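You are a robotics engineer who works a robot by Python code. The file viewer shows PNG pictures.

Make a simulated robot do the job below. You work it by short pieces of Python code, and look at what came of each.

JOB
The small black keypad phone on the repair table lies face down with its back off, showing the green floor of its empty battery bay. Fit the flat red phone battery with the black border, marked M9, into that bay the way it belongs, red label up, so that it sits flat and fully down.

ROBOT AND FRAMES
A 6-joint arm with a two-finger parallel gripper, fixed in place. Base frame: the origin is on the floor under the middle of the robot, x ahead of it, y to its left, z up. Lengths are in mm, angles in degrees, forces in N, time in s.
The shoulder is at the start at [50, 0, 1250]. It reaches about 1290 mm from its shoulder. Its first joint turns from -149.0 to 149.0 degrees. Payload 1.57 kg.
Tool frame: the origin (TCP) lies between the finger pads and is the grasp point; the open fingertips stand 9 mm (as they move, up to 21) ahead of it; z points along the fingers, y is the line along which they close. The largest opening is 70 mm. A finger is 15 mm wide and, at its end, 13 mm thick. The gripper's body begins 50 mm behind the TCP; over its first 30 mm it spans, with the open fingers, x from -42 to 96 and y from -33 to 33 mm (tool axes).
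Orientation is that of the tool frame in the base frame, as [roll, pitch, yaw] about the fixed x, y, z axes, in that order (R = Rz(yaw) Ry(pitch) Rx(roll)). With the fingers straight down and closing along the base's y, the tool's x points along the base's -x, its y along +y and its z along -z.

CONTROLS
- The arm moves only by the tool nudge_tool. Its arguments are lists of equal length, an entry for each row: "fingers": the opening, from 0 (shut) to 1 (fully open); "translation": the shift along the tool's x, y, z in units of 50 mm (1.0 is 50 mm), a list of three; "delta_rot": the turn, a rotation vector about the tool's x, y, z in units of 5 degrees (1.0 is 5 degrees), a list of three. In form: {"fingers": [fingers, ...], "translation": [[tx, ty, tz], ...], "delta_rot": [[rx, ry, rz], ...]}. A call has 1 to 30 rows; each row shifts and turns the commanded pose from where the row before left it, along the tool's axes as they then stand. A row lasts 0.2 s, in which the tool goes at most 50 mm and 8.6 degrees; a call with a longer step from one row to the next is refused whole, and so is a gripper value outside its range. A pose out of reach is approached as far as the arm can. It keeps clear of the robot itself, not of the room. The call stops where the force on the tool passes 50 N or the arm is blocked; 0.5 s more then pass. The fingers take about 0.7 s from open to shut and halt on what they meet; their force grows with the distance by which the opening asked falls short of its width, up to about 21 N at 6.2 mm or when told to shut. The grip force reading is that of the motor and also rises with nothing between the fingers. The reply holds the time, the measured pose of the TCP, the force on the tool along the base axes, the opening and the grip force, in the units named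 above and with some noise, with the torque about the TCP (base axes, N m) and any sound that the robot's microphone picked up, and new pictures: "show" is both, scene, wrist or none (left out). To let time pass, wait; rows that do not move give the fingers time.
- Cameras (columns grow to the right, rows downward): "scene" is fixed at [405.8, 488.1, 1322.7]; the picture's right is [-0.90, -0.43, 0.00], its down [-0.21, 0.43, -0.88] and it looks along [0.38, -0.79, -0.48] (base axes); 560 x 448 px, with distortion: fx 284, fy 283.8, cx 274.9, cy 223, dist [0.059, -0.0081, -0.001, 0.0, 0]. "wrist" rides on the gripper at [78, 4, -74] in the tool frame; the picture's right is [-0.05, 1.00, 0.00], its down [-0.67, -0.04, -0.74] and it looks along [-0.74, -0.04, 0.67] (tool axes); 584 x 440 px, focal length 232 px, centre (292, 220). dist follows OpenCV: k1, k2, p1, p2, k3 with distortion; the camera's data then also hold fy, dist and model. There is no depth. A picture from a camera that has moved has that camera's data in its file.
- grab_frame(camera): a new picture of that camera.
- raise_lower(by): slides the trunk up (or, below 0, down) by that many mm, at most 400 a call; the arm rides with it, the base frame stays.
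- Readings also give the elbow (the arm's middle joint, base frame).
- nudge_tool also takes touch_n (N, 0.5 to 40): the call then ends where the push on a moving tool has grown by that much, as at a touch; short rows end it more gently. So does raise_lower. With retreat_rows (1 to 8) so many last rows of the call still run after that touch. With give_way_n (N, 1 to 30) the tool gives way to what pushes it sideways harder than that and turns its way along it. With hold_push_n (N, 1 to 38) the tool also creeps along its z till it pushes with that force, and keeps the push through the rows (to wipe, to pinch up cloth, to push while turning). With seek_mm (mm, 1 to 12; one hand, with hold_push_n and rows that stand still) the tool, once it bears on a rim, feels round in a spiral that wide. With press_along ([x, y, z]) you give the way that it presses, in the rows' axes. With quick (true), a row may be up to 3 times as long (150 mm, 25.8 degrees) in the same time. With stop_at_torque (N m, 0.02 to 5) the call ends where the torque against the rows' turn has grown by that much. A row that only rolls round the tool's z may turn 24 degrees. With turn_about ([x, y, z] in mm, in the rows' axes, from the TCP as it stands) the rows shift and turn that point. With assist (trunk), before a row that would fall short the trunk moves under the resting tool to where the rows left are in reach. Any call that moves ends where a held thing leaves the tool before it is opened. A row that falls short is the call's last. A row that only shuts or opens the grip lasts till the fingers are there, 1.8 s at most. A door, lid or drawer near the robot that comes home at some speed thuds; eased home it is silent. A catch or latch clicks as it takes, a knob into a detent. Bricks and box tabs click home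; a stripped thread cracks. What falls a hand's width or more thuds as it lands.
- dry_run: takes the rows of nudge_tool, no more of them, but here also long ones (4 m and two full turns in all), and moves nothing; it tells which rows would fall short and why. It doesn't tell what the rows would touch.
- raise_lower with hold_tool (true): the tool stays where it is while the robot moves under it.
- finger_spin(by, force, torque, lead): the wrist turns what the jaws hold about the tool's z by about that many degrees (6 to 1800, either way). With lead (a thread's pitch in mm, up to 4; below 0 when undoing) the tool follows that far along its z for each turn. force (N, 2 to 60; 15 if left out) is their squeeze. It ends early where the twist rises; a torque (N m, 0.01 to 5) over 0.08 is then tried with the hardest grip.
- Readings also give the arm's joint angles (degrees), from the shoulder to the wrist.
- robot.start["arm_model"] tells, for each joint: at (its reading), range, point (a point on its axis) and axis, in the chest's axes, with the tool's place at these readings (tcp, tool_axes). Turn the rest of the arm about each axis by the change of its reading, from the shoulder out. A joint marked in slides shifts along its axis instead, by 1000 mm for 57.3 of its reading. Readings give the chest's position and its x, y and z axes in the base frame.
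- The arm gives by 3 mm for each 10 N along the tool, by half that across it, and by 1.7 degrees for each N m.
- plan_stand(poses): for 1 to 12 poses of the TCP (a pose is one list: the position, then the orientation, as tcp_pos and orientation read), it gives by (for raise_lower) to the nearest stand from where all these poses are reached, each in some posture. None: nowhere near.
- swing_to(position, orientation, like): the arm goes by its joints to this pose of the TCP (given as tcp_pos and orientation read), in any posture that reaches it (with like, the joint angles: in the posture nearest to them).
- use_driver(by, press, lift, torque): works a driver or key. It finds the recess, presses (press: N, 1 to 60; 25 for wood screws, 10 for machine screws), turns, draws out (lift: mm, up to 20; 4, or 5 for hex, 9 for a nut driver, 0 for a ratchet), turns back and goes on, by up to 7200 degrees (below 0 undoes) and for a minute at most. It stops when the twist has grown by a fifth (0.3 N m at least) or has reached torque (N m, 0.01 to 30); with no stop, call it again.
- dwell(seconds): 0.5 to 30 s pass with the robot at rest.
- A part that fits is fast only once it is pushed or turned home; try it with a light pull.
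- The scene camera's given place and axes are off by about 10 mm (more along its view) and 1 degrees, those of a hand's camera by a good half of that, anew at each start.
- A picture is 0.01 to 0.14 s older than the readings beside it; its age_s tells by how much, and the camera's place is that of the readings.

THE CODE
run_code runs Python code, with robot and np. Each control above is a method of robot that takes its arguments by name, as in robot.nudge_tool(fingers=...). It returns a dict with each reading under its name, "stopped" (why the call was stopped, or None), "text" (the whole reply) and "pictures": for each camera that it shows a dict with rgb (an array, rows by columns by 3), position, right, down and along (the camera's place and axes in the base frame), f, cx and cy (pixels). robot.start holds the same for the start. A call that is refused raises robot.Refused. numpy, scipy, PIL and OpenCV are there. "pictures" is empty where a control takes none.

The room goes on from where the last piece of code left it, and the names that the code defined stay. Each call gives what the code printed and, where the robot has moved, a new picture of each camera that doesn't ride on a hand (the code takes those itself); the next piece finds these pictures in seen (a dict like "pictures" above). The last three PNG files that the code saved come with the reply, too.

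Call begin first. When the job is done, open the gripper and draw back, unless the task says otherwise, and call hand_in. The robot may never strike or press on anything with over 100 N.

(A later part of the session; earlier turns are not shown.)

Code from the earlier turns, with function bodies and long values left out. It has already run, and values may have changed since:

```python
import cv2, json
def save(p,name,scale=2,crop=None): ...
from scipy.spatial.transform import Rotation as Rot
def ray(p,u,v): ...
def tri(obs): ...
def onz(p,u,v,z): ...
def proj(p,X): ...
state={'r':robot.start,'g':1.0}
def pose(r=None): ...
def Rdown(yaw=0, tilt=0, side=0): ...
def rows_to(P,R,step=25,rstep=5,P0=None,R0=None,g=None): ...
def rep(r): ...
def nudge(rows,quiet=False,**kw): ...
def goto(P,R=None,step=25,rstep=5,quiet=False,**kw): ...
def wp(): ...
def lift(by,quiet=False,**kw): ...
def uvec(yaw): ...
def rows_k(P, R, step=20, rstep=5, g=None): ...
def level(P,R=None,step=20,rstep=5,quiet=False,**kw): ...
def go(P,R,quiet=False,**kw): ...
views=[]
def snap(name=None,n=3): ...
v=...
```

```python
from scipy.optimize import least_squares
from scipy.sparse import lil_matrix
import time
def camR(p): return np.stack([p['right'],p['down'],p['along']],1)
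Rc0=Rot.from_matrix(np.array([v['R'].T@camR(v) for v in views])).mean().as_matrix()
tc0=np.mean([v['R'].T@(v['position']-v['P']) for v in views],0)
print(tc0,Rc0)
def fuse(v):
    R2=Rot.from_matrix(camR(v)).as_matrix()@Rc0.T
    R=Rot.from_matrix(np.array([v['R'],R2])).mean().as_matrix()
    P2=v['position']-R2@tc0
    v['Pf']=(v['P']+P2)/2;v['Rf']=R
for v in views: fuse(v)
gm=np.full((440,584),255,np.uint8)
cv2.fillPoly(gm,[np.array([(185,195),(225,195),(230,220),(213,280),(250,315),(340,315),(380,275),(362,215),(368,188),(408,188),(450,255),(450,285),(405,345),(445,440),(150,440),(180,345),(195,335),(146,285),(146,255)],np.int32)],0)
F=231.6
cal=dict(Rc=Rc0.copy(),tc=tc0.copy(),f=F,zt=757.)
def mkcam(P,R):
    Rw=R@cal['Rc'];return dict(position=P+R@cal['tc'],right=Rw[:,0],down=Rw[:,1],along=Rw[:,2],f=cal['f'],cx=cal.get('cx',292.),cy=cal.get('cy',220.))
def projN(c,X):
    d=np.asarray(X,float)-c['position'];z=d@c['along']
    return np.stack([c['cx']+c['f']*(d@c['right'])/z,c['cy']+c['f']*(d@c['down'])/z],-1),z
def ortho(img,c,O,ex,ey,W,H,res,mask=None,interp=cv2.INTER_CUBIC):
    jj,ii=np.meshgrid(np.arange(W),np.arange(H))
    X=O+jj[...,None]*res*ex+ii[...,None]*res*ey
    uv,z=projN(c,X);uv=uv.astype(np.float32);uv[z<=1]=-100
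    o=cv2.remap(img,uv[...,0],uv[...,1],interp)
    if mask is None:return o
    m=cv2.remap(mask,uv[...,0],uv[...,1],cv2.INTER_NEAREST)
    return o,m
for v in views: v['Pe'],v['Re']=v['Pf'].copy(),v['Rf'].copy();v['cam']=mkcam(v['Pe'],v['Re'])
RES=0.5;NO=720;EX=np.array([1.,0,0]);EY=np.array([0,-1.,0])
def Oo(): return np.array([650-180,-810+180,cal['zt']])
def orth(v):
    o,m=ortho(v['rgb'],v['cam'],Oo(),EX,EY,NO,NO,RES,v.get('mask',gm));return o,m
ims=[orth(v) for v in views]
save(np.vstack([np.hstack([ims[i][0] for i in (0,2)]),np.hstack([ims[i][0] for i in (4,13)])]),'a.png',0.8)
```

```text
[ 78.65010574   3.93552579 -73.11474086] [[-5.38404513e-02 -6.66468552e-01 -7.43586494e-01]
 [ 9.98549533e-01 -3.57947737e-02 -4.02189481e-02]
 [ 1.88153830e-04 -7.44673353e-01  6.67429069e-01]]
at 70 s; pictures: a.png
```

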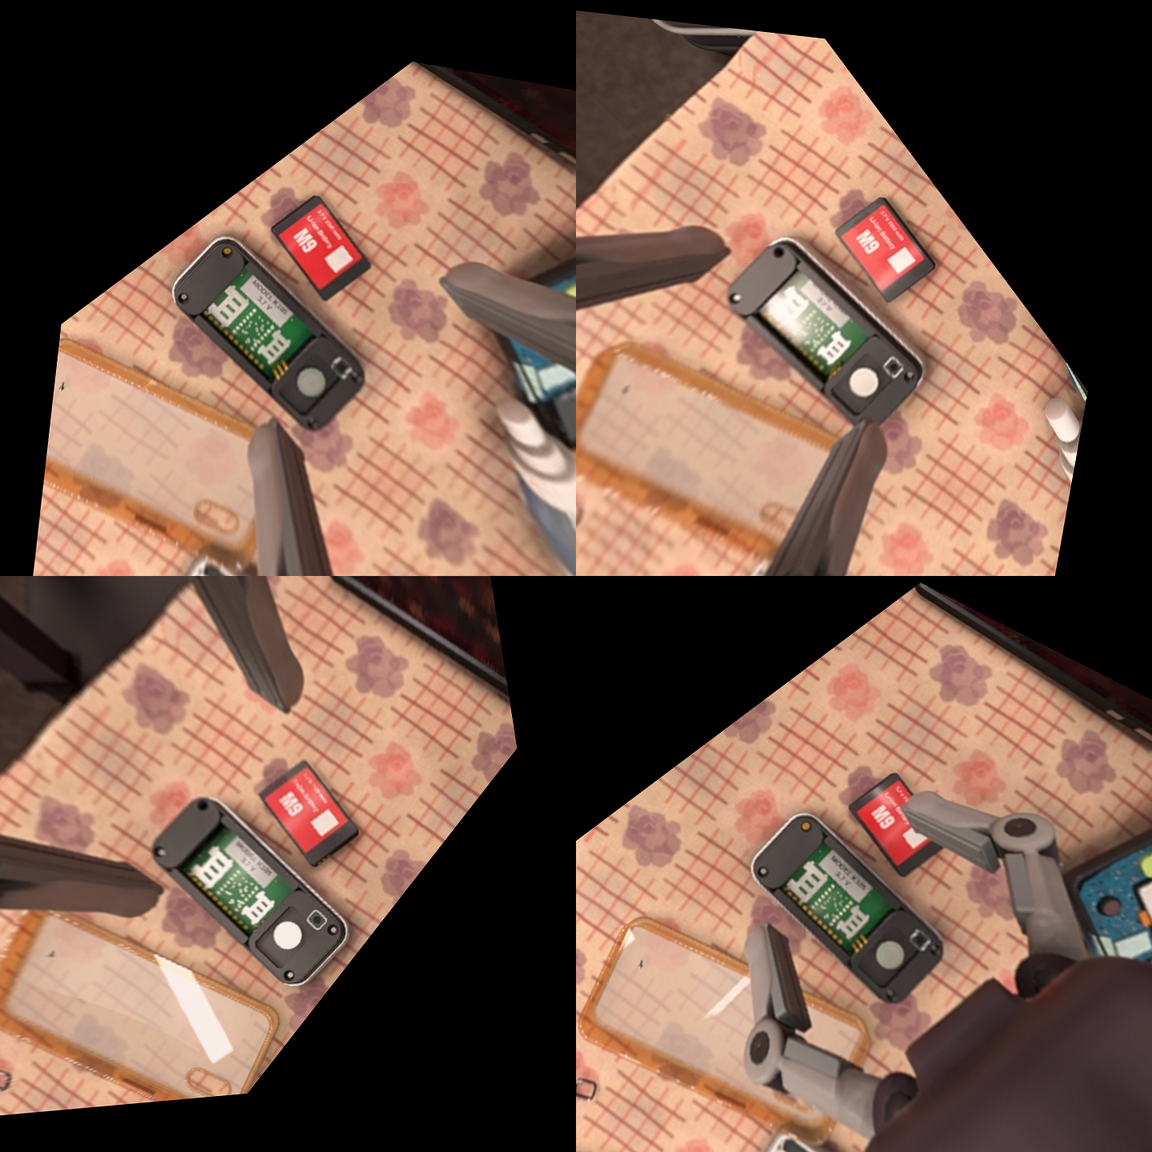

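```python
def feat(o):
    g=o[...,1].astype(np.float32);g=np.log(g+10)
    return cv2.GaussianBlur(g,(0,0),0.9)-cv2.GaussianBlur(g,(0,0),6)
def clothmask(v):
    o,m=orth(v)
    hsv=cv2.cvtColor(o,cv2.COLOR_RGB2HSV)
    of=o.astype(int)
    bad=(of[...,0]-of[...,1]<18)|(of[...,0]<95)|(of[...,0]-of[...,1]>120)|(m==0)
    bad=cv2.morphologyEx(bad.astype(np.uint8),cv2.MORPH_OPEN,np.ones((3,3)))|(m==0)
    return o,bad.astype(np.uint8)
def w2o(X): return np.array([(X[0]-Oo()[0])/RES,(Oo()[1]-X[1])/RES])
excl=np.zeros((NO,NO),np.uint8)
cv2.fillPoly(excl,[(np.array([(0,330),(60,325),(290,430),(310,480),(280,576),(0,576)])/0.8).astype(np.int32)],1)
HP=18
def subpix(res,loc):
    x,y=loc
    if x<1 or y<1 or x>=res.shape[1]-1 or y>=res.shape[0]-1:return None
    dx=0.5*(res[y,x-1]-res[y,x+1])/(res[y,x-1]-2*res[y,x]+res[y,x+1]);dy=0.5*(res[y-1,x]-res[y+1,x])/(res[y-1,x]-2*res[y,x]+res[y+1,x])
    return x+dx,y+dy
def match_all(S):
    data=[]
    for v in views:
        o,bad=clothmask(v);bad|=excl
        data.append((feat(o),cv2.dilate(bad,np.ones((2*HP+7,2*HP+7)))))
    obs=[];pts=[]
    for y in range(HP+S+2,NO-HP-S-2,20):
        for x in range(HP+S+2,NO-HP-S-2,20):
            X=Oo()+x*RES*EX+y*RES*EY
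            vis=[i for i in range(len(views)) if not data[i][1][y,x]]
            if len(vis)<3:continue
            def sc(i):
                c=views[i]['cam'];d=X-c['position'];z=d@c['along'];return abs(d[2])/z**3
            vis=[i for i in vis if sc(i)*F*F>0.45]
            if len(vis)<3:continue
            ref=max(vis,key=sc);T=data[ref][0][y-HP:y+HP+1,x-HP:x+HP+1]
            gy,gx=np.gradient(T);ev=np.linalg.eigvalsh([[np.mean(gx*gx),np.mean(gx*gy)],[np.mean(gx*gy),np.mean(gy*gy)]])
            if ev[0]<0.15*ev[1]:continue
            ob=[]
            for i in vis:
                res=cv2.matchTemplate(data[i][0][y-HP-S:y+HP+S+1,x-HP-S:x+HP+S+1],T,cv2.TM_CCOEFF_NORMED)
                _,mx,_,loc=cv2.minMaxLoc(res)
                if mx<0.8:continue
                sp=subpix(res,loc)
                if sp is None:continue
                Xi=X+(sp[0]-S)*RES*EX+(sp[1]-S)*RES*EY
                ob.append((i,len(pts),*projN(views[i]['cam'],Xi)[0]))
            if len(ob)>=3: obs+=ob;pts.append(X)
    return np.array(obs),np.array(pts)
def BA(obs,pts,free_f=False):
    nv=len(views);npt=len(pts);vi=obs[:,0].astype(int);pi=obs[:,1].astype(int)
    Pf=np.array([v['Pf'] for v in views]);Rf=np.array([v['Rf'] for v in views])
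    def unpack(x):
        tc=tc0+x[:3];Rc=Rot.from_rotvec(x[3:6]*0.01).as_matrix()@Rc0;zt=x[6];f=F+x[7]
        d=x[10:10+6*nv].reshape(nv,6);Pe=Pf+d[:,:3];Re=Rot.from_rotvec(d[:,3:]*0.01).as_matrix()@Rf
        q=x[10+6*nv:].reshape(npt,3)
        return tc,Rc,zt,f,d,Pe,Re,q
    def fun(x):
        tc,Rc,zt,f,d,Pe,Re,q=unpack(x)
        X=q.copy();X[:,2]+=zt
        C=Pe+Re@tc;Rw=Re@Rc
        Y=np.einsum('nji,nj->ni',Rw[vi],X[pi]-C[vi])
        uv=f*Y[:,:2]/Y[:,2:]+np.array([292,220])+x[8:10]
        e=(uv-obs[:,2:])/0.2
        n=np.linalg.norm(e,axis=1,keepdims=True);e=e/np.sqrt(1+(n/2.5)**2)**0.8
        return np.concatenate([e.ravel(),(d[:,:3]/0.55).ravel(),(d[:,3:]/0.15).ravel(),q[:,2]/0.3,x[:3]/5,x[3:6]/1.0,[x[7]/(3 if free_f else 0.01)],x[8:10]/1.0])
    x0=np.concatenate([np.zeros(6),[cal['zt'],0,0,0],np.zeros(6*nv),np.c_[pts[:,:2],np.zeros(npt)].ravel()])
    x0[:3]=cal['tc']-tc0;x0[3:6]=Rot.from_matrix(cal['Rc']@Rc0.T).as_rotvec()*100
    for i,v in enumerate(views):
        x0[10+6*i:13+6*i]=v['Pe']-v['Pf'];x0[13+6*i:16+6*i]=Rot.from_matrix(v['Re']@v['Rf'].T).as_rotvec()*100
    m=len(fun(x0));J=lil_matrix((m,len(x0)),dtype=int)
    for k in range(len(obs)):
        J[2*k:2*k+2,:10]=1;J[2*k:2*k+2,10+6*vi[k]:16+6*vi[k]]=1;J[2*k:2*k+2,10+6*nv+3*pi[k]:13+6*nv+3*pi[k]]=1
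    o=2*len(obs)
    for i in range(nv):
        for j in range(3): J[o+3*i+j,10+6*i+j]=1;J[o+3*nv+3*i+j,13+6*i+j]=1
    o+=6*nv
    for i in range(npt):J[o+i,12+6*nv+3*i]=1
    J[o+npt:,:10]=1
    from scipy.optimize._numdiff import approx_derivative,group_columns
    from scipy.sparse import identity,csr_matrix
    J=csr_matrix(J);gr=group_columns(J);x=x0;lam=1e-3
    for it in range(25):
        r_=fun(x);Jx=approx_derivative(fun,x,sparsity=(J,gr),method='2-point',abs_step=1e-5);H=(Jx.T@Jx).toarray();g=Jx.T@r_
        while True:
            dx=-np.linalg.solve(H+lam*np.eye(len(x)),g)
            if (fun(x+dx)**2).sum()<(r_**2).sum() or lam>1e6:break
            lam*=10
        x=x+dx;lam=max(lam/10,1e-4)
        if np.abs(dx).max()<2e-3:break
    tc,Rc,zt,f,d,Pe,Re,q=unpack(x)
    sd=np.sqrt(np.diag(np.linalg.inv(H))[:10])
    e=fun(x)[:2*len(obs)]*0.2
    print('it',it,'obs',len(obs),'pts',npt,'rms px',e.std().round(3),'tc',tc.round(2),'drot deg',np.degrees(x[3:6]*0.01).round(2),'zt',zt.round(2),'f',f.round(2),'c',x[8:10].round(2),'sd',sd.round(2),'pose dev',d.std(0).round(2),'zdev',q[:,2].std().round(2))
    cal.update(tc=tc,Rc=Rc,zt=zt,f=f,cx=292+x[8],cy=220+x[9])
    for i,v in enumerate(views): v['Pe'],v['Re']=Pe[i],Re[i];v['cam']=mkcam(Pe[i],Re[i])
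    return q
t=time.time()
obs,pts=match_all(14);q=BA(obs,pts);print(time.time()-t)
obs,pts=match_all(5);q=BA(obs,pts,True);print(time.time()-t)
print(np.bincount(obs[:,0].astype(int)))
```

```text
it 17 obs 2459 pts 390 rms px 0.126 tc [ 78.92   2.47 -71.63] drot deg [-0.06  0.37 -0.25] zt 760.23 f 231.6 c [-0.48 -0.4 ] sd [0.36 0.2  0.72 0.04 0.05 0.19 0.84 0.01 0.04 0.08] pose dev [0.38 0.31 0.42 0.06 0.06 0.06] zdev 0.1
15.177079916000366
it 14 obs 3021 pts 401 rms px 0.041 tc [ 78.85   2.43 -71.57] drot deg [-0.07  0.38 -0.27] zt 760.33 f 231.6 c [-0.5  -0.46] sd [0.36 0.19 0.72 0.04 0.07 0.18 0.84 0.13 0.04 0.15] pose dev [0.37 0.32 0.42 0.06 0.06 0.06] zdev 0.14
25.890689611434937
[164 147 190 160 164 141 125 130  86 117 110 139 118 193 194 132 194 143
 211 163]
at 70 s; pictures: none, as the robot has not moved
```

```python
def orthoL(v,C,yaw,z,Lx=140,Ly=70,res=0.125,mask=False):
    a,b=uvec(yaw)
    O=np.array([C[0],C[1],z])-a*Lx/2+b*Ly/2
    return ortho(v['rgb'],v['cam'],O,a,-b,int(Lx/res),int(Ly/res),res,v.get('mask',gm) if mask else None)
def sweep(C,yaw,Lx,Ly,zs,idx=None):
    out=[]
    for z in zs:
        fs=[]
        for v in (views if idx is None else [views[i] for i in idx]):
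            o,m=orthoL(v,C,yaw,z,Lx,Ly,0.25,True)
            if m.min()==0: fs.append(None);continue
            g=o[...,1].astype(np.float32);g=cv2.GaussianBlur(g,(0,0),1.5);g=(g-g.mean())/g.std();fs.append(g)
        fs=[f for f in fs if f is not None]
        out.append(np.mean(np.mean(fs,0)**2))
    i=int(np.argmax(out));return zs[i],out[i],len(fs)
print('label',sweep([668,-787],-52,36,24,np.arange(762,770,0.1)))
print('floor',sweep([627,-823],-46,36,22,np.arange(762,772,0.1)))
print('speaker',sweep([657,-858],-46,18,18,np.arange(766,778,0.1)))
ims=[orthoL(views[i],[632,-828],-46,773) for i in (9,13)]
save(np.vstack(ims),'a.png',1)
```

```text
label (np.float64(765.7000000000008), np.float32(0.97433484), 15)
floor (np.float64(767.4000000000012), np.float32(0.8483255), 20)
speaker (np.float64(772.8000000000015), np.float32(0.9812372), 15)
at 70 s; pictures: a.png
```

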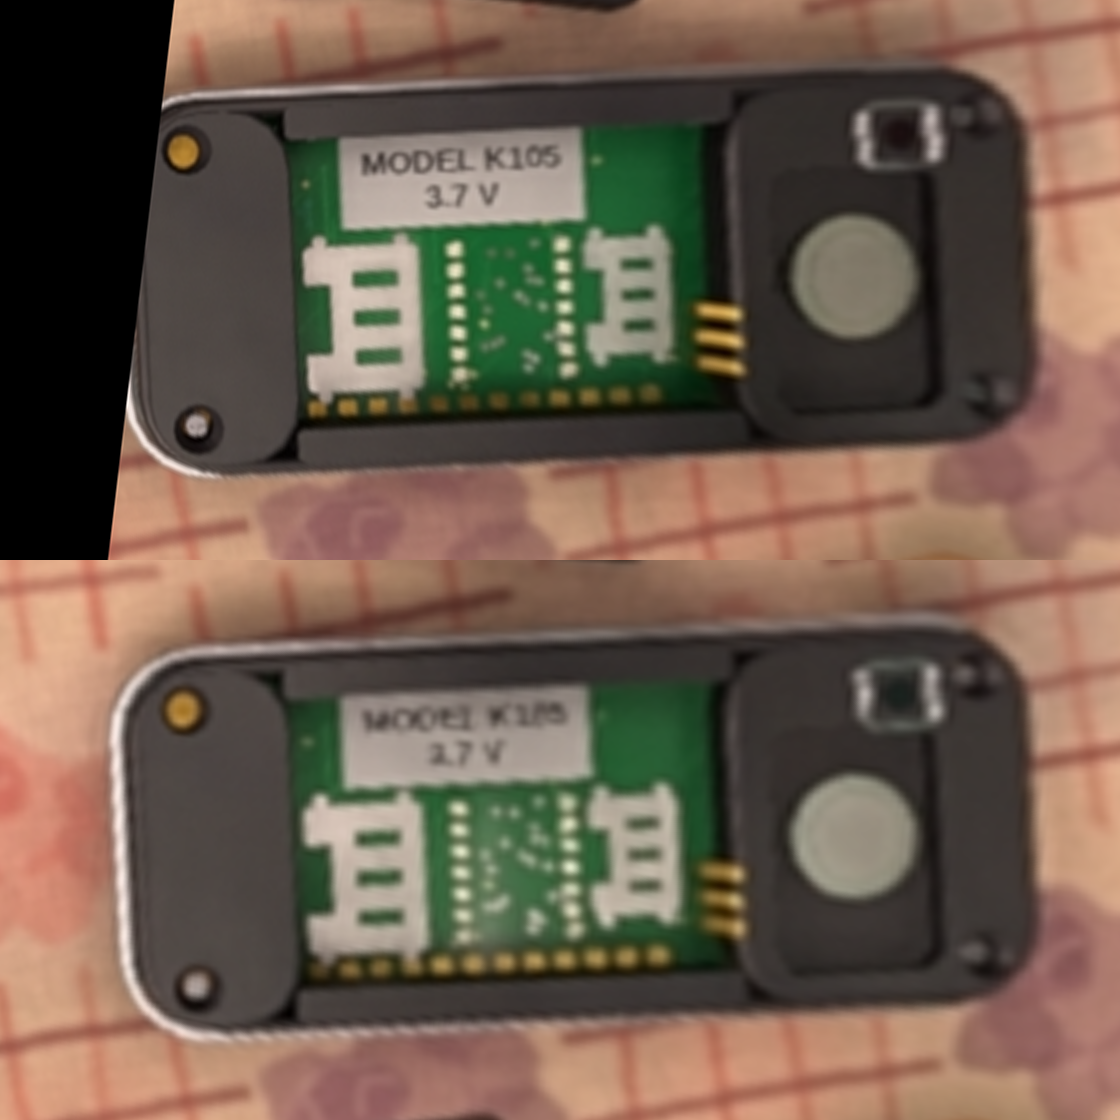

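```python
def mosaic(C,yaw,z,Lx,Ly,res,idx=None):
    st=[]
    for v in (views if idx is None else [views[i] for i in idx]):
        o,m=orthoL(v,C,yaw,z,Lx,Ly,res,True);o=o.astype(np.float32);o[m==0]=np.nan;st.append(o)
    return np.nan_to_num(np.nanmedian(st,0)).astype(np.uint8)
def grid(im,Lx,Ly,res,stp=5,gamma=0.6):
    im=(255*(im/255.)**gamma).astype(np.uint8).copy()
    for s in np.arange(-100,101,stp):
        x=int(round((s+Lx/2)/res));y=int(round((Ly/2-s)/res))
        if 0<=x<im.shape[1]: cv2.line(im,(x,0),(x,12),(0,0,255),1);cv2.putText(im,str(s),(x-8,24),0,0.35,(0,0,255))
        if 0<=y<im.shape[0]: cv2.line(im,(0,y),(12,y),(0,0,255),1);cv2.putText(im,str(s),(14,y+4),0,0.35,(0,0,255))
    return im
PC=np.array([627.5,-823.2]);PY=-43.8
print('endblock near',sweep(PC-uvec(PY)[0][:2]*28+uvec(PY)[1][:2]*19,PY,8,8,np.arange(768,778,0.1)))
for s,t in [(-28,-19),(27,19),(27,-19),(-40,-17),(-40,17)]:
    print(s,t,sweep(PC+uvec(PY)[0][:2]*s+uvec(PY)[1][:2]*t,PY,6,6,np.arange(768,778,0.1)))
save(grid(mosaic(PC,PY,773.2,80,56,0.07),80,56,0.07),'a.png',1)
save(grid(mosaic(PC,PY,767.4,80,56,0.07),80,56,0.07),'b.png',1)
BC=np.array([668,-787.]);BY=-53
save(grid(mosaic(BC,BY,765.7,70,50,0.07),70,50,0.07),'c.png',1)
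```

```text
endblock near (np.float64(772.8000000000011), np.float32(0.772981), 19)
-28 -19 (np.float64(773.0000000000011), np.float32(0.90837693), 19)
27 19 (np.float64(772.600000000001), np.float32(0.51560074), 20)
27 -19 (np.float64(772.300000000001), np.float32(0.9074259), 18)
-40 -17 (np.float64(771.3000000000008), np.float32(0.7662428), 17)
-40 17 (np.float64(768.5000000000001), np.float32(0.3810891), 19)
at 70 s; pictures: a.png, b.png, c.png
```

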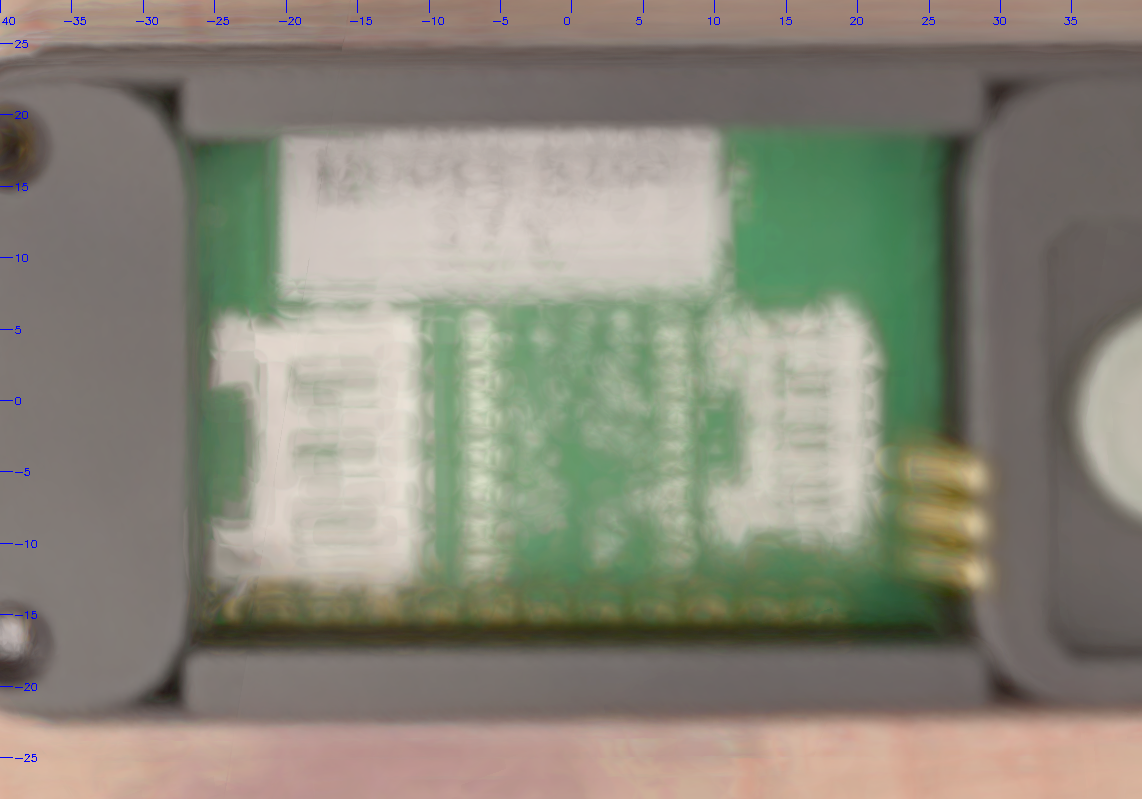

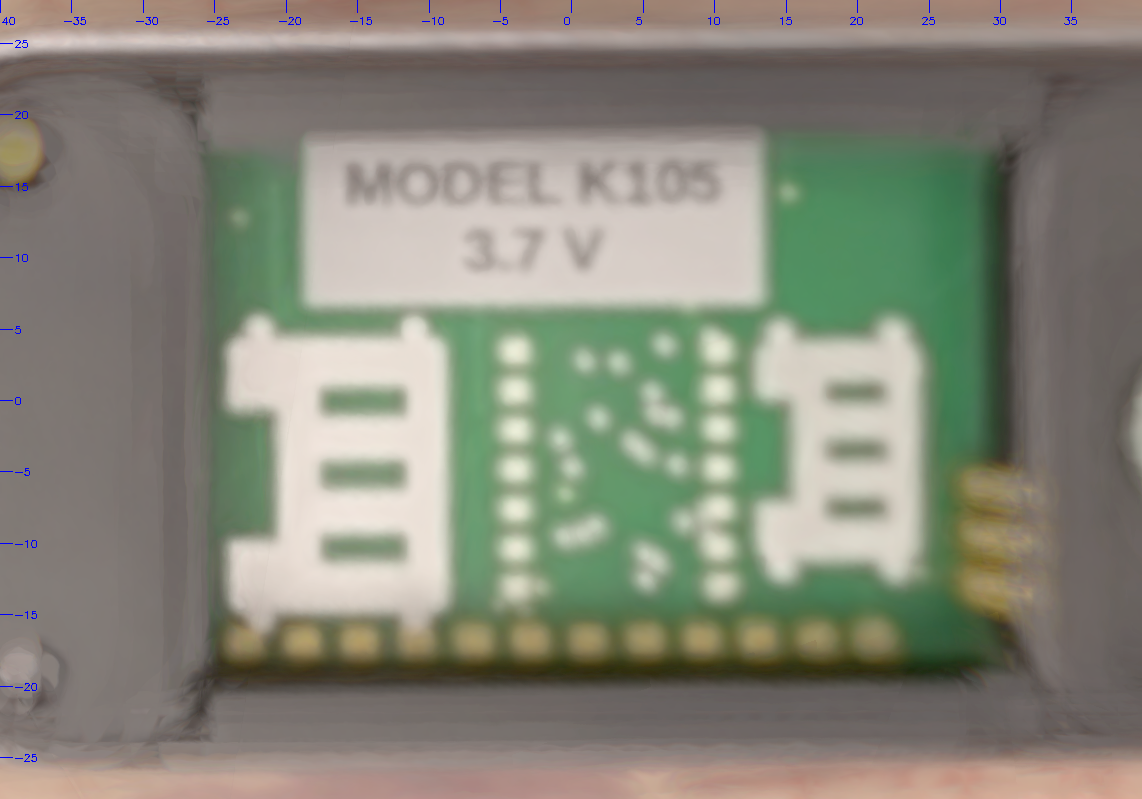

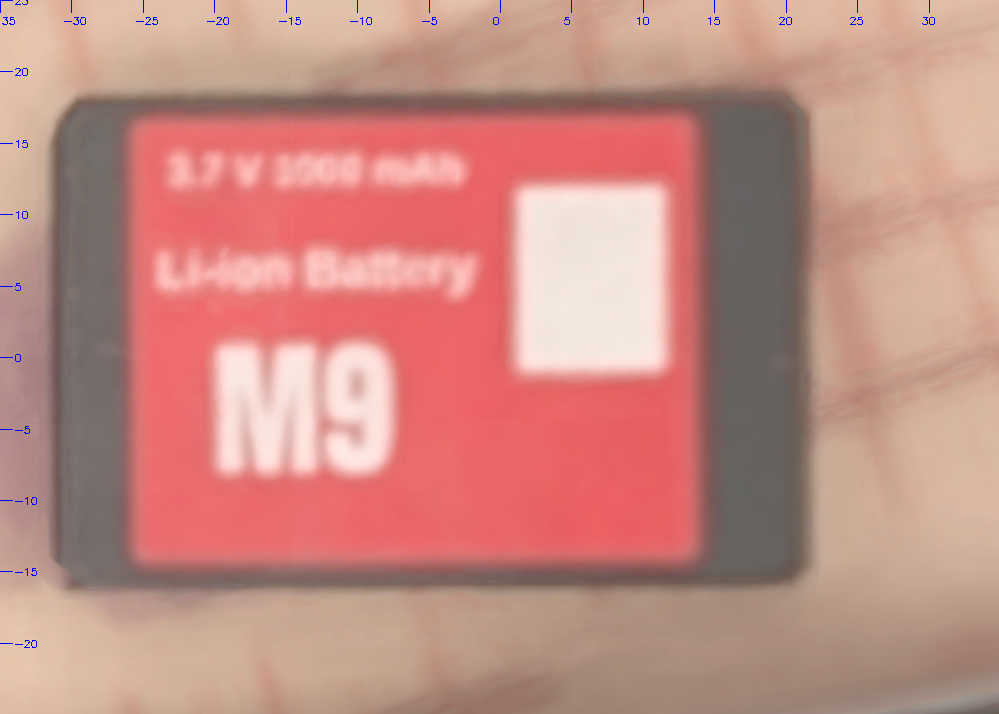

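```python
a,b=uvec(PY)
def samp(v,X):
    uv,z=projN(v['cam'],X);uv=uv.astype(np.float32)
    o=cv2.remap(v['rgb'].astype(np.float32),uv[...,0],uv[...,1],cv2.INTER_CUBIC);m=cv2.remap(v.get('mask',gm),uv[...,0],uv[...,1],cv2.INTER_NEAREST)
    return o,m
C3=np.array([PC[0],PC[1],773.])
def edge(n,e,d0,rng):
    out=[]
    ds=np.arange(d0-8,d0+4,0.05)
    for i,v in enumerate(views):
        X=C3+ds[None,:,None]*n+np.linspace(*rng,12)[:,None,None]*e
        o,m=samp(v,X)
        if m.min()==0:continue
        pr=o.mean(0);g=pr[:,1]-pr[:,0]
        gr=np.gradient(cv2.GaussianBlur(g[None],(0,0),3)[0]);k=np.argmin(gr)
        lo=max(k-14,0);hi=min(k+15,len(ds));wv=np.clip(-gr[lo:hi],0,None)**2;dd=(ds[lo:hi]*wv).sum()/wv.sum()
        c=v['cam']['position']-C3
        out.append((i,dd,(c@n-dd)/c[2],g.max()))
    return np.array(out)
for nm,n,e,d0,rng in [('+t far',b,a,18,(17,24)),('+t near',b,a,18,(-24,-21)),('-t far',-b,a,17,(23.5,25)),('near',-a,b,27,(8,13)),('far',a,b,28,(4,12))]:
    o=edge(n,e,d0,rng);o=o[np.argsort(o[:,2])]
    print(nm,[(int(i),round(d,2),round(s,2)) for i,d,s,g in o.tolist()])
ims=[]
for i in (7,8,17,18,9,12):
    v=views[i];uv,_=projN(v['cam'],C3+a*27-b*8.5+[0,0,-2]);u0,v0=np.round(uv).astype(int)
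    c=v['rgb'][v0-22:v0+22,u0-22:u0+22];c=(255*(c/255.)**0.6).astype(np.uint8)
    ims.append(cv2.resize(c,None,fx=9,fy=9,interpolation=cv2.INTER_LANCZOS4))
save(np.vstack([np.hstack(ims[:3]),np.hstack(ims[3:])]),'a.png',1)
```

```text
+t far [(18, 16.47, -0.49), (17, 17.77, -0.24), (10, 18.42, -0.08), (16, 18.5, -0.07), (9, 18.58, -0.05), (14, 18.68, -0.02), (13, 18.78, 0.02), (6, 18.75, 0.04), (12, 18.7, 0.09), (19, 18.78, 0.16), (4, 18.83, 0.17), (5, 18.87, 0.2), (0, 18.74, 0.21), (15, 18.76, 0.21), (8, 18.83, 0.39), (11, 18.76, 0.45), (3, 18.87, 0.45), (1, 18.91, 0.58), (2, 18.84, 0.69), (7, 18.9, 0.71)]
+t near [(18, 16.21, -0.49), (17, 17.47, -0.24), (16, 18.33, -0.07), (9, 18.36, -0.04), (14, 18.32, -0.01), (13, 18.48, 0.02), (6, 18.23, 0.05), (12, 18.52, 0.09), (19, 18.46, 0.16), (4, 18.04, 0.18), (0, 18.7, 0.21), (5, 17.64, 0.21), (15, 18.53, 0.22), (8, 18.46, 0.39), (11, 18.58, 0.45), (3, 17.99, 0.46), (1, 18.61, 0.58), (2, 19.24, 0.69), (7, 18.7, 0.71)]
-t far [(7, 12.4, -1.02), (2, 13.36, -0.93), (1, 20.46, -0.88), (11, 13.7, -0.78), (8, 14.01, -0.72), (3, 11.32, -0.68), (15, 15.66, -0.48), (0, 9.94, -0.42), (4, 13.05, -0.41), (12, 10.14, -0.39), (19, 9.99, -0.38), (6, 13.22, -0.37), (13, 16.64, -0.27), (9, 10.5, -0.25), (14, 10.59, -0.22), (10, 10.56, -0.21), (17, 11.45, 0.02), (18, 17.59, 0.23)]
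near [(5, 19.75, -1.33), (6, 22.17, -0.83), (4, 22.88, -0.82), (3, 23.48, -0.7), (7, 26.64, -0.36), (8, 25.46, -0.34), (2, 26.77, -0.33), (18, 26.22, -0.09), (1, 26.57, 0.09), (11, 26.63, 0.17), (13, 26.63, 0.21), (17, 26.66, 0.23), (9, 26.64, 0.25), (15, 26.6, 0.27), (16, 26.69, 0.31), (0, 26.62, 0.32), (19, 26.59, 0.32), (14, 26.58, 0.36), (12, 26.78, 0.7)]
far [(12, 22.14, -1.21), (14, 24.56, -0.78), (9, 24.56, -0.77), (19, 25.0, -0.72), (0, 25.16, -0.71), (16, 25.14, -0.69), (11, 25.0, -0.69), (15, 25.19, -0.66), (17, 25.51, -0.63), (13, 25.8, -0.58), (10, 25.81, -0.52), (1, 26.41, -0.49), (18, 27.19, -0.32), (8, 27.64, -0.2), (7, 27.98, -0.19), (2, 28.25, -0.08), (3, 28.63, 0.31), (6, 28.64, 0.31), (4, 28.64, 0.43), (5, 28.7, 0.84)]
at 70 s; pictures: a.png
```

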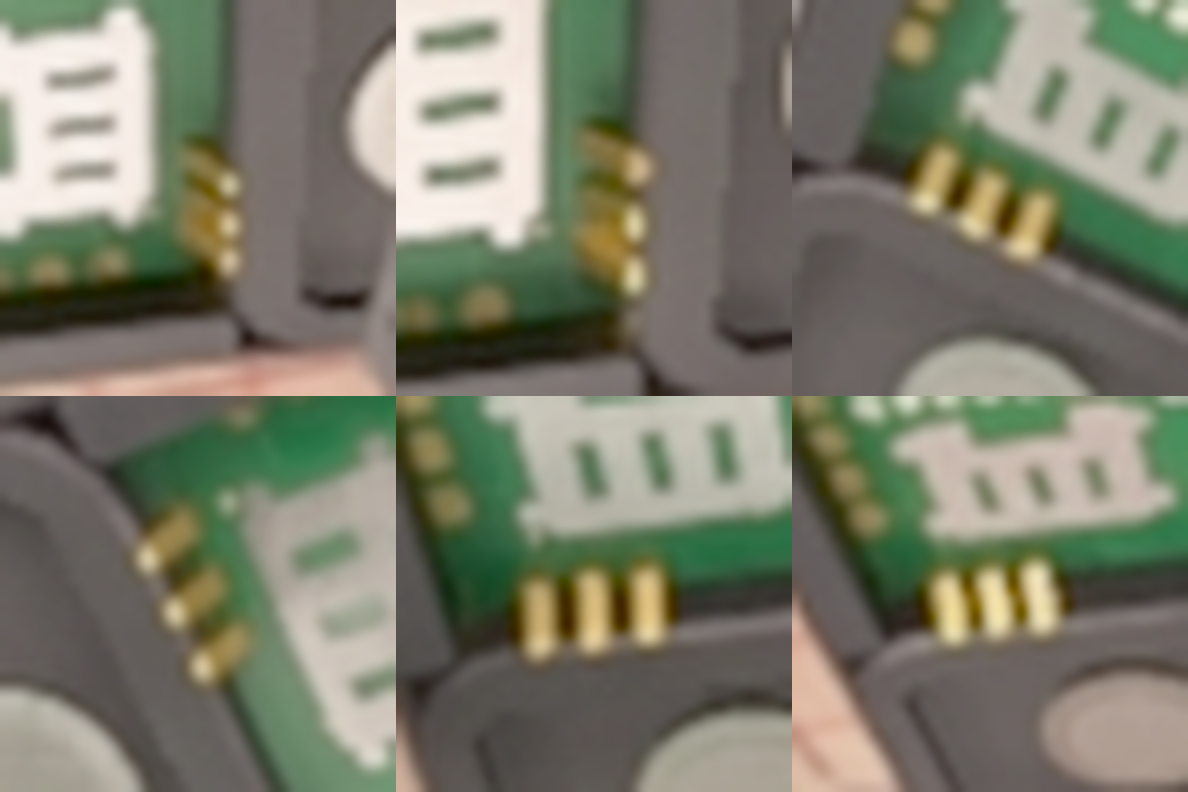

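```python
def toP(X):
    d=np.asarray(X)-np.array([PC[0],PC[1],0]);a,b=uvec(PY);return np.array([d@a,d@b,d[2]])
# side-on planes through each pin
ims=[]
for t0 in (-5.0,-8.5):
    row=[]
    for i in (7,8,18):
        v=views[i];O=np.array([PC[0],PC[1],776.])+a*22+b*t0
        o=ortho(v['rgb'],v['cam'],O,a,np.array([0,0,-1.]),400,440,0.025);o=(255*(o/255.)**0.6).astype(np.uint8)
        for s in range(23,32): cv2.line(o,(int((s-22)/0.025),0),(int((s-22)/0.025),440),(0,0,255) if s%5 else (255,0,0),1)
        for z in (773,767.4): cv2.line(o,(0,int((776-z)/0.025)),(400,int((776-z)/0.025)),(0,255,255),1)
        row.append(o)
    ims.append(np.hstack(row))
save(np.vstack(ims),'a.png',1)
def grip(g,n=1,quiet=False):
    return nudge(dict(fingers=[g]*n,translation=[[0,0,0]]*n,delta_rot=[[0,0,0]]*n),quiet=quiet)
fv={}
for g in (0.8,0.6,0.48,0.0):
    grip(g);p=wp();fv[g]=(p,state['r']['opening'])
grip(1.0)
save(np.vstack([np.hstack([fv[g][0]['rgb'][150:340,170:410] for g in gs]) for gs in ((0.8,0.6),(0.48,0.0))]),'b.png',2.5)
```

```text
t 70.7 pos [654.9, -810.1, 830.6] ori [-179.9, 0.2, 130.3] F [0.2, -0.3, -0.5] M [-0.03, -0.02, 0.01] open 55.3 gf 0.0 stop None
t 71.3 pos [654.8, -810.1, 830.6] ori [-179.9, 0.2, 130.3] F [-0.3, -0.2, -0.2] M [0.03, -0.01, -0.02] open 41.9 gf 0.0 stop None
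t 71.9 pos [654.7, -810.1, 830.6] ori [-179.9, 0.2, 130.3] F [0.0, -0.2, -0.8] M [-0.01, -0.01, -0.03] open 33.7 gf 0.1 stop None
t 72.7 pos [654.7, -810.2, 830.6] ori [-179.9, 0.2, 130.3] F [0.2, 0.4, 0.2] M [0.01, 0.0, -0.01] open 0.0 gf 17.1 stop None
t 73.9 pos [654.6, -810.2, 830.6] ori [-179.9, 0.2, 130.3] F [-0.8, 0.2, -0.4] M [-0.02, 0.02, -0.03] open 69.8 gf 0.0 stop None
at 74 s; pictures: scene, a.png, b.png
```

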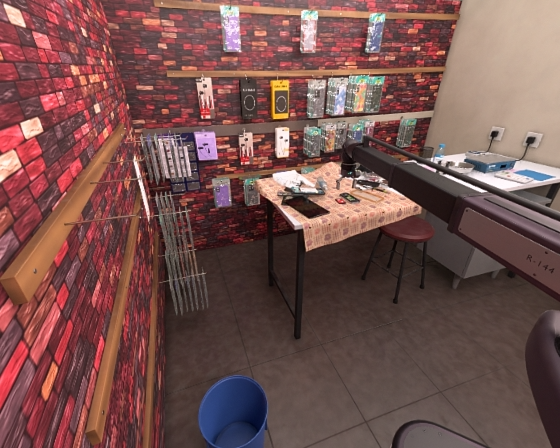

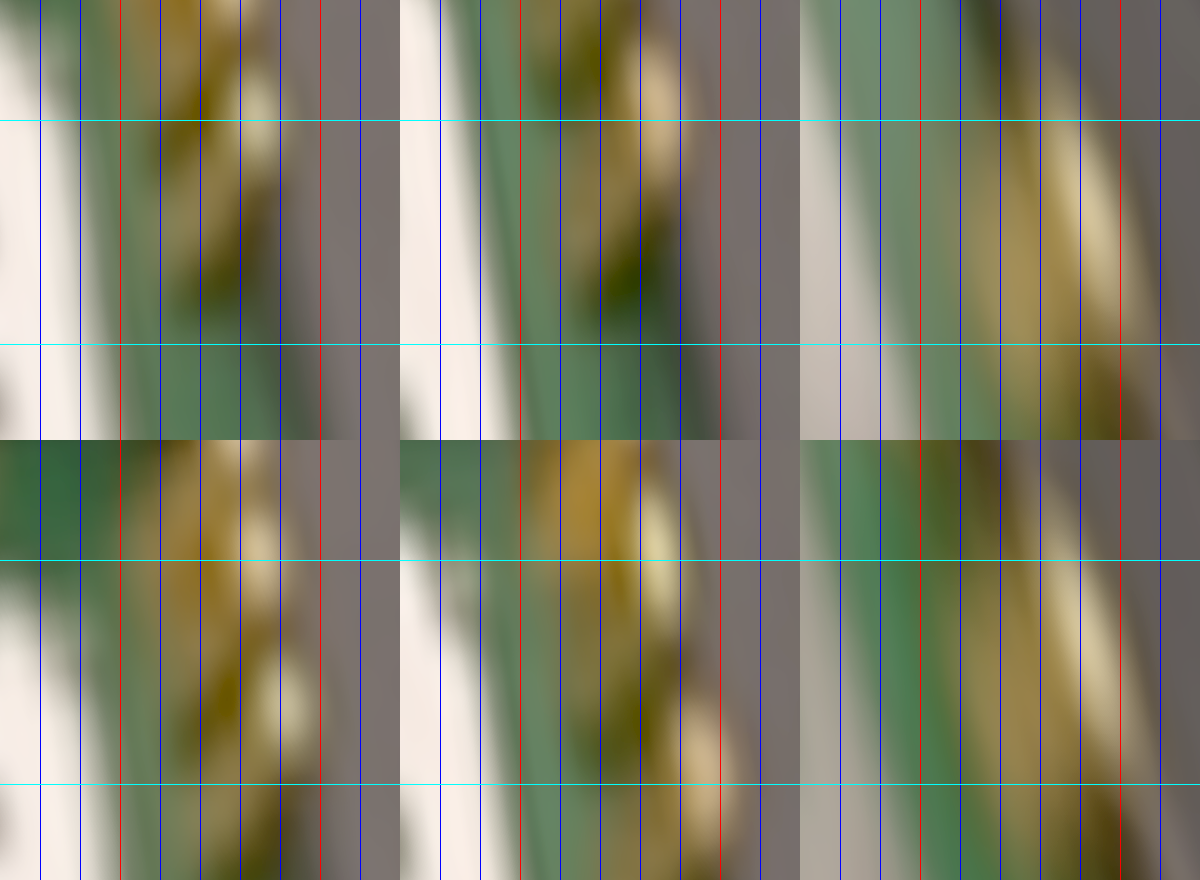

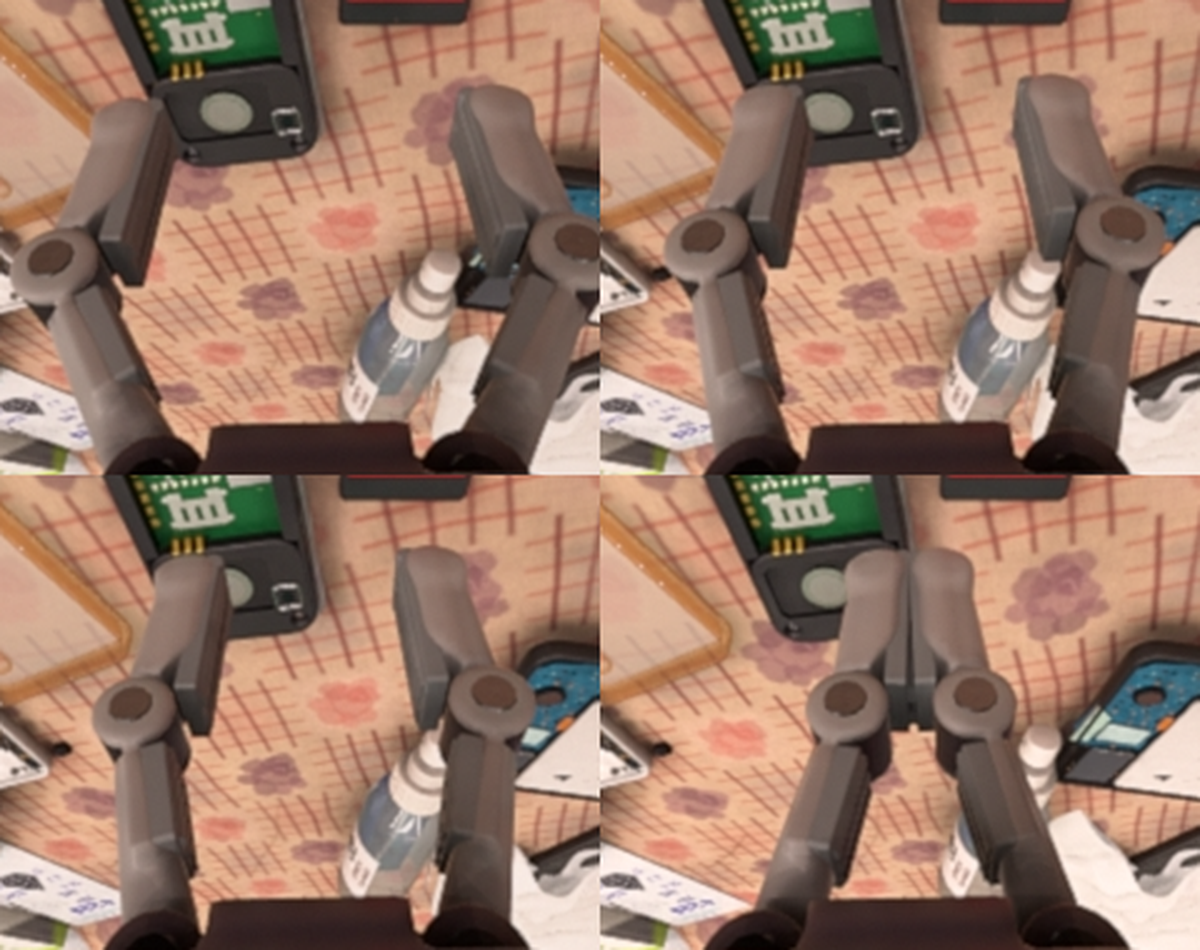

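```python
import warnings;warnings.filterwarnings('ignore')
st=[];ws=[]
for v in views:
    o,bad=clothmask(v);bad|=excl;bad=cv2.dilate(bad,np.ones((13,13)))
    f=feat(o);jj,ii=np.meshgrid(np.arange(NO),np.arange(NO));X=Oo()+jj[...,None]*RES*EX+ii[...,None]*RES*EY
    d=X-v['cam']['position'];z=d@v['cam']['along'];w_=np.clip(abs(d[...,2])/np.maximum(z,1)**3*F*F,0,5)**2*(bad==0)
    st.append(f*w_);ws.append(w_)
WS=np.sum(ws,0);REF=(np.sum(st,0)/np.maximum(WS,1e-6)).astype(np.float32);REFbad=(WS<0.3).astype(np.uint8)
def fmask(op):
    m=np.full((440,584),255,np.uint8);k=(69.8-op)/69.8
    dx=int(72*k);dx2=int(92*k)
    Lp=np.array([(183+dx,174),(230+dx,174),(234+dx,220),(216+dx2,280),(255,315),(255,345),(195,345),(143+dx2,285),(143+dx2,245)],np.int32)
    Rp=np.array([(410-dx,170),(363-dx,170),(360-dx,215),(376-dx2,275),(335,315),(335,345),(405,345),(452-dx2,285),(452-dx2,240)],np.int32)
    cv2.fillPoly(m,[Lp],0);cv2.fillPoly(m,[Rp],0);cv2.fillPoly(m,[np.array([(250,315),(340,315),(405,345),(445,440),(150,440),(180,345)],np.int32)],0)
    return m
def locate(v,quiet=False):
    fuse(v);v['mask']=fmask(v['open']);Pe,Re=v['Pf'].copy(),v['Rf'].copy()
    rb=cv2.dilate(REFbad,np.ones((2*HP+1,2*HP+1)))
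    for S in (9,3):
        v['cam']=mkcam(Pe,Re);o,bad=clothmask(v);f=feat(o);bad=cv2.dilate(bad,np.ones((2*HP+7,2*HP+7)))|rb
        XX=[];UV=[]
        for y in range(HP+S+2,NO-HP-S-2,14):
            for x in range(HP+S+2,NO-HP-S-2,14):
                if bad[y,x]:continue
                X=Oo()+x*RES*EX+y*RES*EY;c=v['cam'];d=X-c['position'];z=d@c['along']
                if abs(d[2])/z**3*F*F<0.45:continue
                res=cv2.matchTemplate(f[y-HP-S:y+HP+S+1,x-HP-S:x+HP+S+1],REF[y-HP:y+HP+1,x-HP:x+HP+1],cv2.TM_CCOEFF_NORMED)
                _,mx,_,loc=cv2.minMaxLoc(res)
                if mx<0.8:continue
                sp=subpix(res,loc)
                if sp is None:continue
                XX.append(X);UV.append(projN(c,X+(sp[0]-S)*RES*EX+(sp[1]-S)*RES*EY)[0])
        XX=np.array(XX);UV=np.array(UV)
        def fun(x):
            c=mkcam(v['Pf']+x[:3],Rot.from_rotvec(x[3:]*0.01).as_matrix()@v['Rf'])
            return np.concatenate([(projN(c,XX)[0]-UV).ravel()/0.2,x[:3]/0.8,x[3:]/0.2])
        s=least_squares(fun,np.zeros(6),loss='soft_l1');x=s.x
        Pe=v['Pf']+x[:3];Re=Rot.from_rotvec(x[3:]*0.01).as_matrix()@v['Rf']
    v['Pe'],v['Re']=Pe,Re;v['cam']=mkcam(Pe,Re)
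    if not quiet: print('  loc',Pe.round(2),'yaw/tilt/side',ang(Re).round(2),'n',len(XX),'rms',(np.median(np.abs(s.fun[:-6]))*0.2).round(3),'read-loc',(v['P']-Pe).round(1))
    return v
def ang(R):
    e=Rot.from_matrix(R@np.diag([-1,1,-1.])).as_euler('ZYX',degrees=True)
    return np.array([e[0],e[1],-e[2]])
print(ang(Rdown(-50,10,5)))
def look(name=None,n=2,quiet=False):
    ps=[wp() for i in range(n)]
    p=dict(ps[-1]);p['rgb']=np.mean([q['rgb'] for q in ps],0).round().astype(np.uint8)
    p['P'],p['R']=pose();p['open']=state['r']['opening']
    if name: save(p,name,2)
    state['v']=locate(p,quiet);return p
def rel(d,rv=(0,0,0),n=1,quiet=True,**kw):
    # relative move in base axes (mm, deg)
    R=pose()[1]
    return nudge(dict(fingers=[state['g']]*n,translation=[(R.T@np.array(d,float)/50/n).tolist()]*n,delta_rot=[(R.T@np.array(rv,float)/5/n).tolist()]*n),quiet=quiet,**kw)
t=time.time();v=look();print(time.time()-t)
for d in (b*0.5,b*0.5,b*1,-b*0.5,-b*0.5,-b*1,a*0.5,a*0.5,-a*0.5,-a*0.5):
    p0=state['v']['Pe'];rel(d);v=look(quiet=True);dd=v['Pe']-p0;print('cmd',round(d@a,2),round(d@b,2),'got',round(dd@a,2),round(dd@b,2),round(dd[2],2),ang(v['Re']).round(2))
for dz in (-0.5,-1,-2,0.5,1,2):
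    p0=state['v']['Pe']
    try: lift(dz,quiet=True)
    except robot.Refused as e: print(e);continue
    v=look(quiet=True);dd=v['Pe']-p0;print('lift',dz,'got',round(dd@a,2),round(dd@b,2),round(dd[2],2),ang(v['Re']).round(2))
```

```text
[-50.  10.   5.]
  loc [ 654.85 -809.86  831.25] yaw/tilt/side [-4.972e+01 -1.700e-01 -3.000e-02] n 284 rms 0.026 read-loc [-0.3 -0.3 -0.7]
4.028565883636475
cmd 0.0 0.5 got 0.01 0.03 0.0 [-4.972e+01 -1.600e-01 -3.000e-02]
cmd 0.0 0.5 got 0.29 0.87 0.02 [-4.971e+01 -1.600e-01 -3.000e-02]
cmd 0.0 1.0 got -0.4 1.6 -0.03 [-4.972e+01 -1.600e-01 -3.000e-02]
cmd -0.0 -0.5 got 0.53 -1.21 0.02 [-4.972e+01 -1.700e-01 -2.000e-02]
cmd -0.0 -0.5 got -0.01 -0.07 -0.01 [-4.971e+01 -1.700e-01 -3.000e-02]
cmd -0.0 -1.0 got -0.01 0.01 -0.0 [-4.972e+01 -1.700e-01 -3.000e-02]
cmd 0.5 0.0 got 0.95 -0.28 0.06 [-4.972e+01 -1.600e-01 -2.000e-02]
cmd 0.5 0.0 got 0.05 -0.15 -0.05 [-4.971e+01 -1.600e-01 -3.000e-02]
cmd -0.5 -0.0 got -1.15 0.25 0.06 [-4.971e+01 -1.700e-01 -4.000e-02]
cmd -0.5 -0.0 got 0.07 0.08 -0.06 [-4.972e+01 -1.700e-01 -3.000e-02]
lift -0.5 got 0.03 -0.04 -0.01 [-4.972e+01 -1.600e-01 -4.000e-02]
lift -1 got 0.03 -0.01 -1.27 [-4.971e+01 -1.500e-01 -3.000e-02]
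lift -2 got -0.01 -0.08 -2.19 [-4.971e+01 -1.700e-01 -2.000e-02]
lift 0.5 got -0.06 -0.01 0.21 [-4.972e+01 -1.700e-01 -1.000e-02]
lift 1 got -0.01 -0.07 0.84 [-4.972e+01 -1.600e-01 -2.000e-02]
lift 2 got -0.06 -0.08 2.03 [-4.971e+01 -1.600e-01 -3.000e-02]
at 81 s; pictures: scene
```

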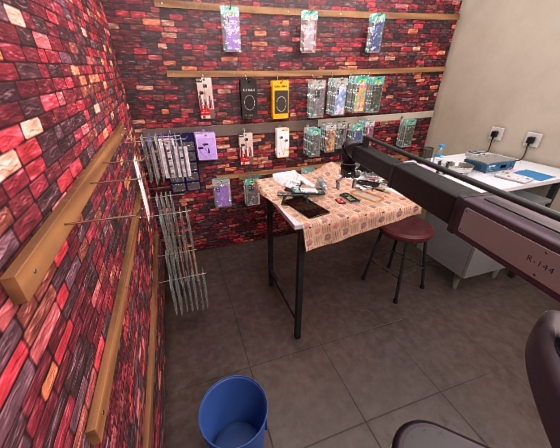

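```python
ct=mkcam(np.zeros(3),np.eye(3))
def onx(u,v,x):
    o,d=ray(ct,u,v);return o+d*(x-o[0])/d[0]
for nm,(u,v) in {'70L':(432/2,398/2),'70R':(750/2,386/2),'55L':(170+157/2.5,150+98/2.5),'55R':(170+466/2.5,150+87/2.5),'42L':(170+197/2.5,150+86/2.5),'34L':(170+218/2.5,150+81/2.5),'34R':(170+404/2.5,150+73/2.5),'0':(170+308/2.5,150+75/2.5)}.items():
    print(nm,onx(u,v,7.5).round(1),onx(u,v,6).round(1))
def W(s,t,z):
    a,b=uvec(PY);return np.array([PC[0],PC[1],z])+a*s+b*t
grip(0.486)
go(W(-10,115,800),Rdown(-45))
v=look('a.png')
```

```text
70L [  7.5 -36.1   7.8] [  6.  -36.9   9.5]
70R [ 7.5 36.8  7.8] [ 6.  37.6  9.5]
55L [  7.5 -29.4  14.4] [  6.  -30.   16.2]
55R [ 7.5 29.7 14.1] [ 6.  30.2 15.9]
42L [  7.5 -22.   17.5] [  6.  -22.5  19.4]
34L [  7.5 -18.   18.8] [  6.  -18.4  20.7]
34R [ 7.5 18.6 19. ] [ 6.  18.9 20.9]
0 [ 7.5 -0.2 19.6] [ 6.  -0.2 21.5]
t 81.9 pos [656.5, -809.4, 831.7] ori [-179.9, 0.2, 130.3] F [-0.6, 0.1, 0.6] M [-0.01, 0.0, 0.02] open 33.4 gf 0.1 stop None
t 84.4 pos [697.8, -732.6, 800.3] ori [-179.9, 0.2, 134.5] F [0.4, 0.2, -1.2] M [-0.03, 0.01, -0.04] open 33.4 gf 0.0 stop None
  loc [ 698.11 -733.31  799.66] yaw/tilt/side [-45.4   -0.18   0.15] n 136 rms 0.036 read-loc [-0.3  0.7  0.6]
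at 84 s; pictures: scene, a.png
```

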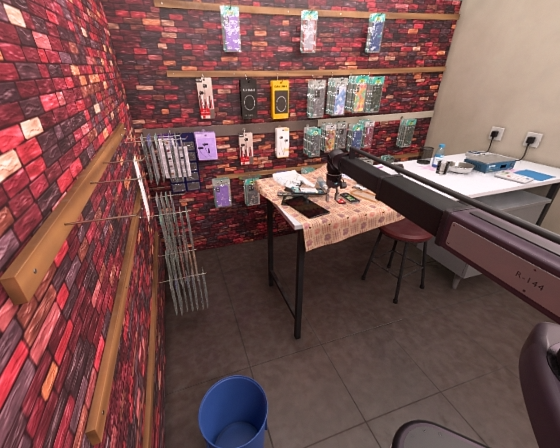

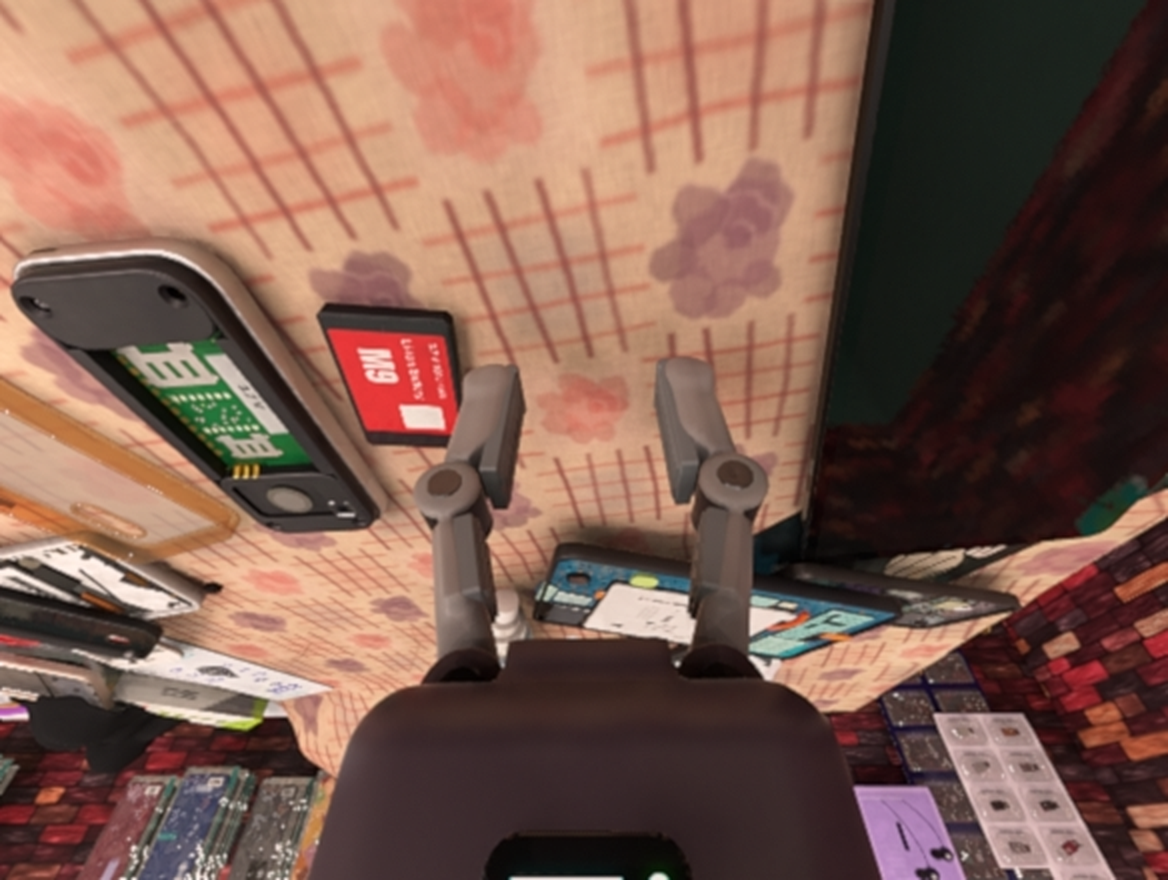

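```python
import re
def mf(sec=0.8):
    r=robot.dwell(seconds=sec);state['r']=r
    return np.array(r['mean force'])
f0=mf(1.5);print(f0)
lift(-15.5,touch_n=4)
for i in range(7):
    f=mf()-f0;v=look(quiet=True,n=1);print(v['Pe'].round(2),ang(v['Re']).round(2),f.round(2),state['r']['opening'])
    if f[2]>2.0:break
    lift(-1,quiet=True)
save(v,'a.png',2)
lift(25)
```

```text
[-0.17  0.04  0.04]
t 87.3 pos [699.2, -732.7, 785.4] ori [-179.9, 0.2, 134.5] F [0.7, 0.2, -0.2] M [0.04, 0.01, -0.01] open 33.4 gf 0.2 stop None
[ 698.73 -733.03  784.1 ] [-45.39  -0.18   0.14] [ 0.24  0.02 -0.08] 33.4
[ 698.7  -733.07  782.93] [-45.39  -0.18   0.15] [ 0.06 -0.04 -0.14] 33.4
[ 698.62 -733.07  781.79] [-45.39  -0.18   0.16] [ 0.22 -0.09 -0.21] 33.4
[ 698.6  -733.11  780.62] [-45.38  -0.16   0.17] [ 0.28  0.03 -0.29] 33.4
[ 698.6  -733.1   780.62] [-45.38  -0.16   0.17] [ 0.47 -0.2  -0.1 ] 33.4
[ 698.62 -733.06  780.3 ] [-45.39  -0.21   0.11] [ 1.67 -1.31  9.16] 34.8
t 95.7 pos [698.8, -732.8, 804.9] ori [-179.9, 0.2, 134.5] F [0.3, -1.1, 0.1] M [0.0, 0.0, -0.01] open 33.6 gf 0.1 stop None
at 96 s; pictures: scene, a.png
```

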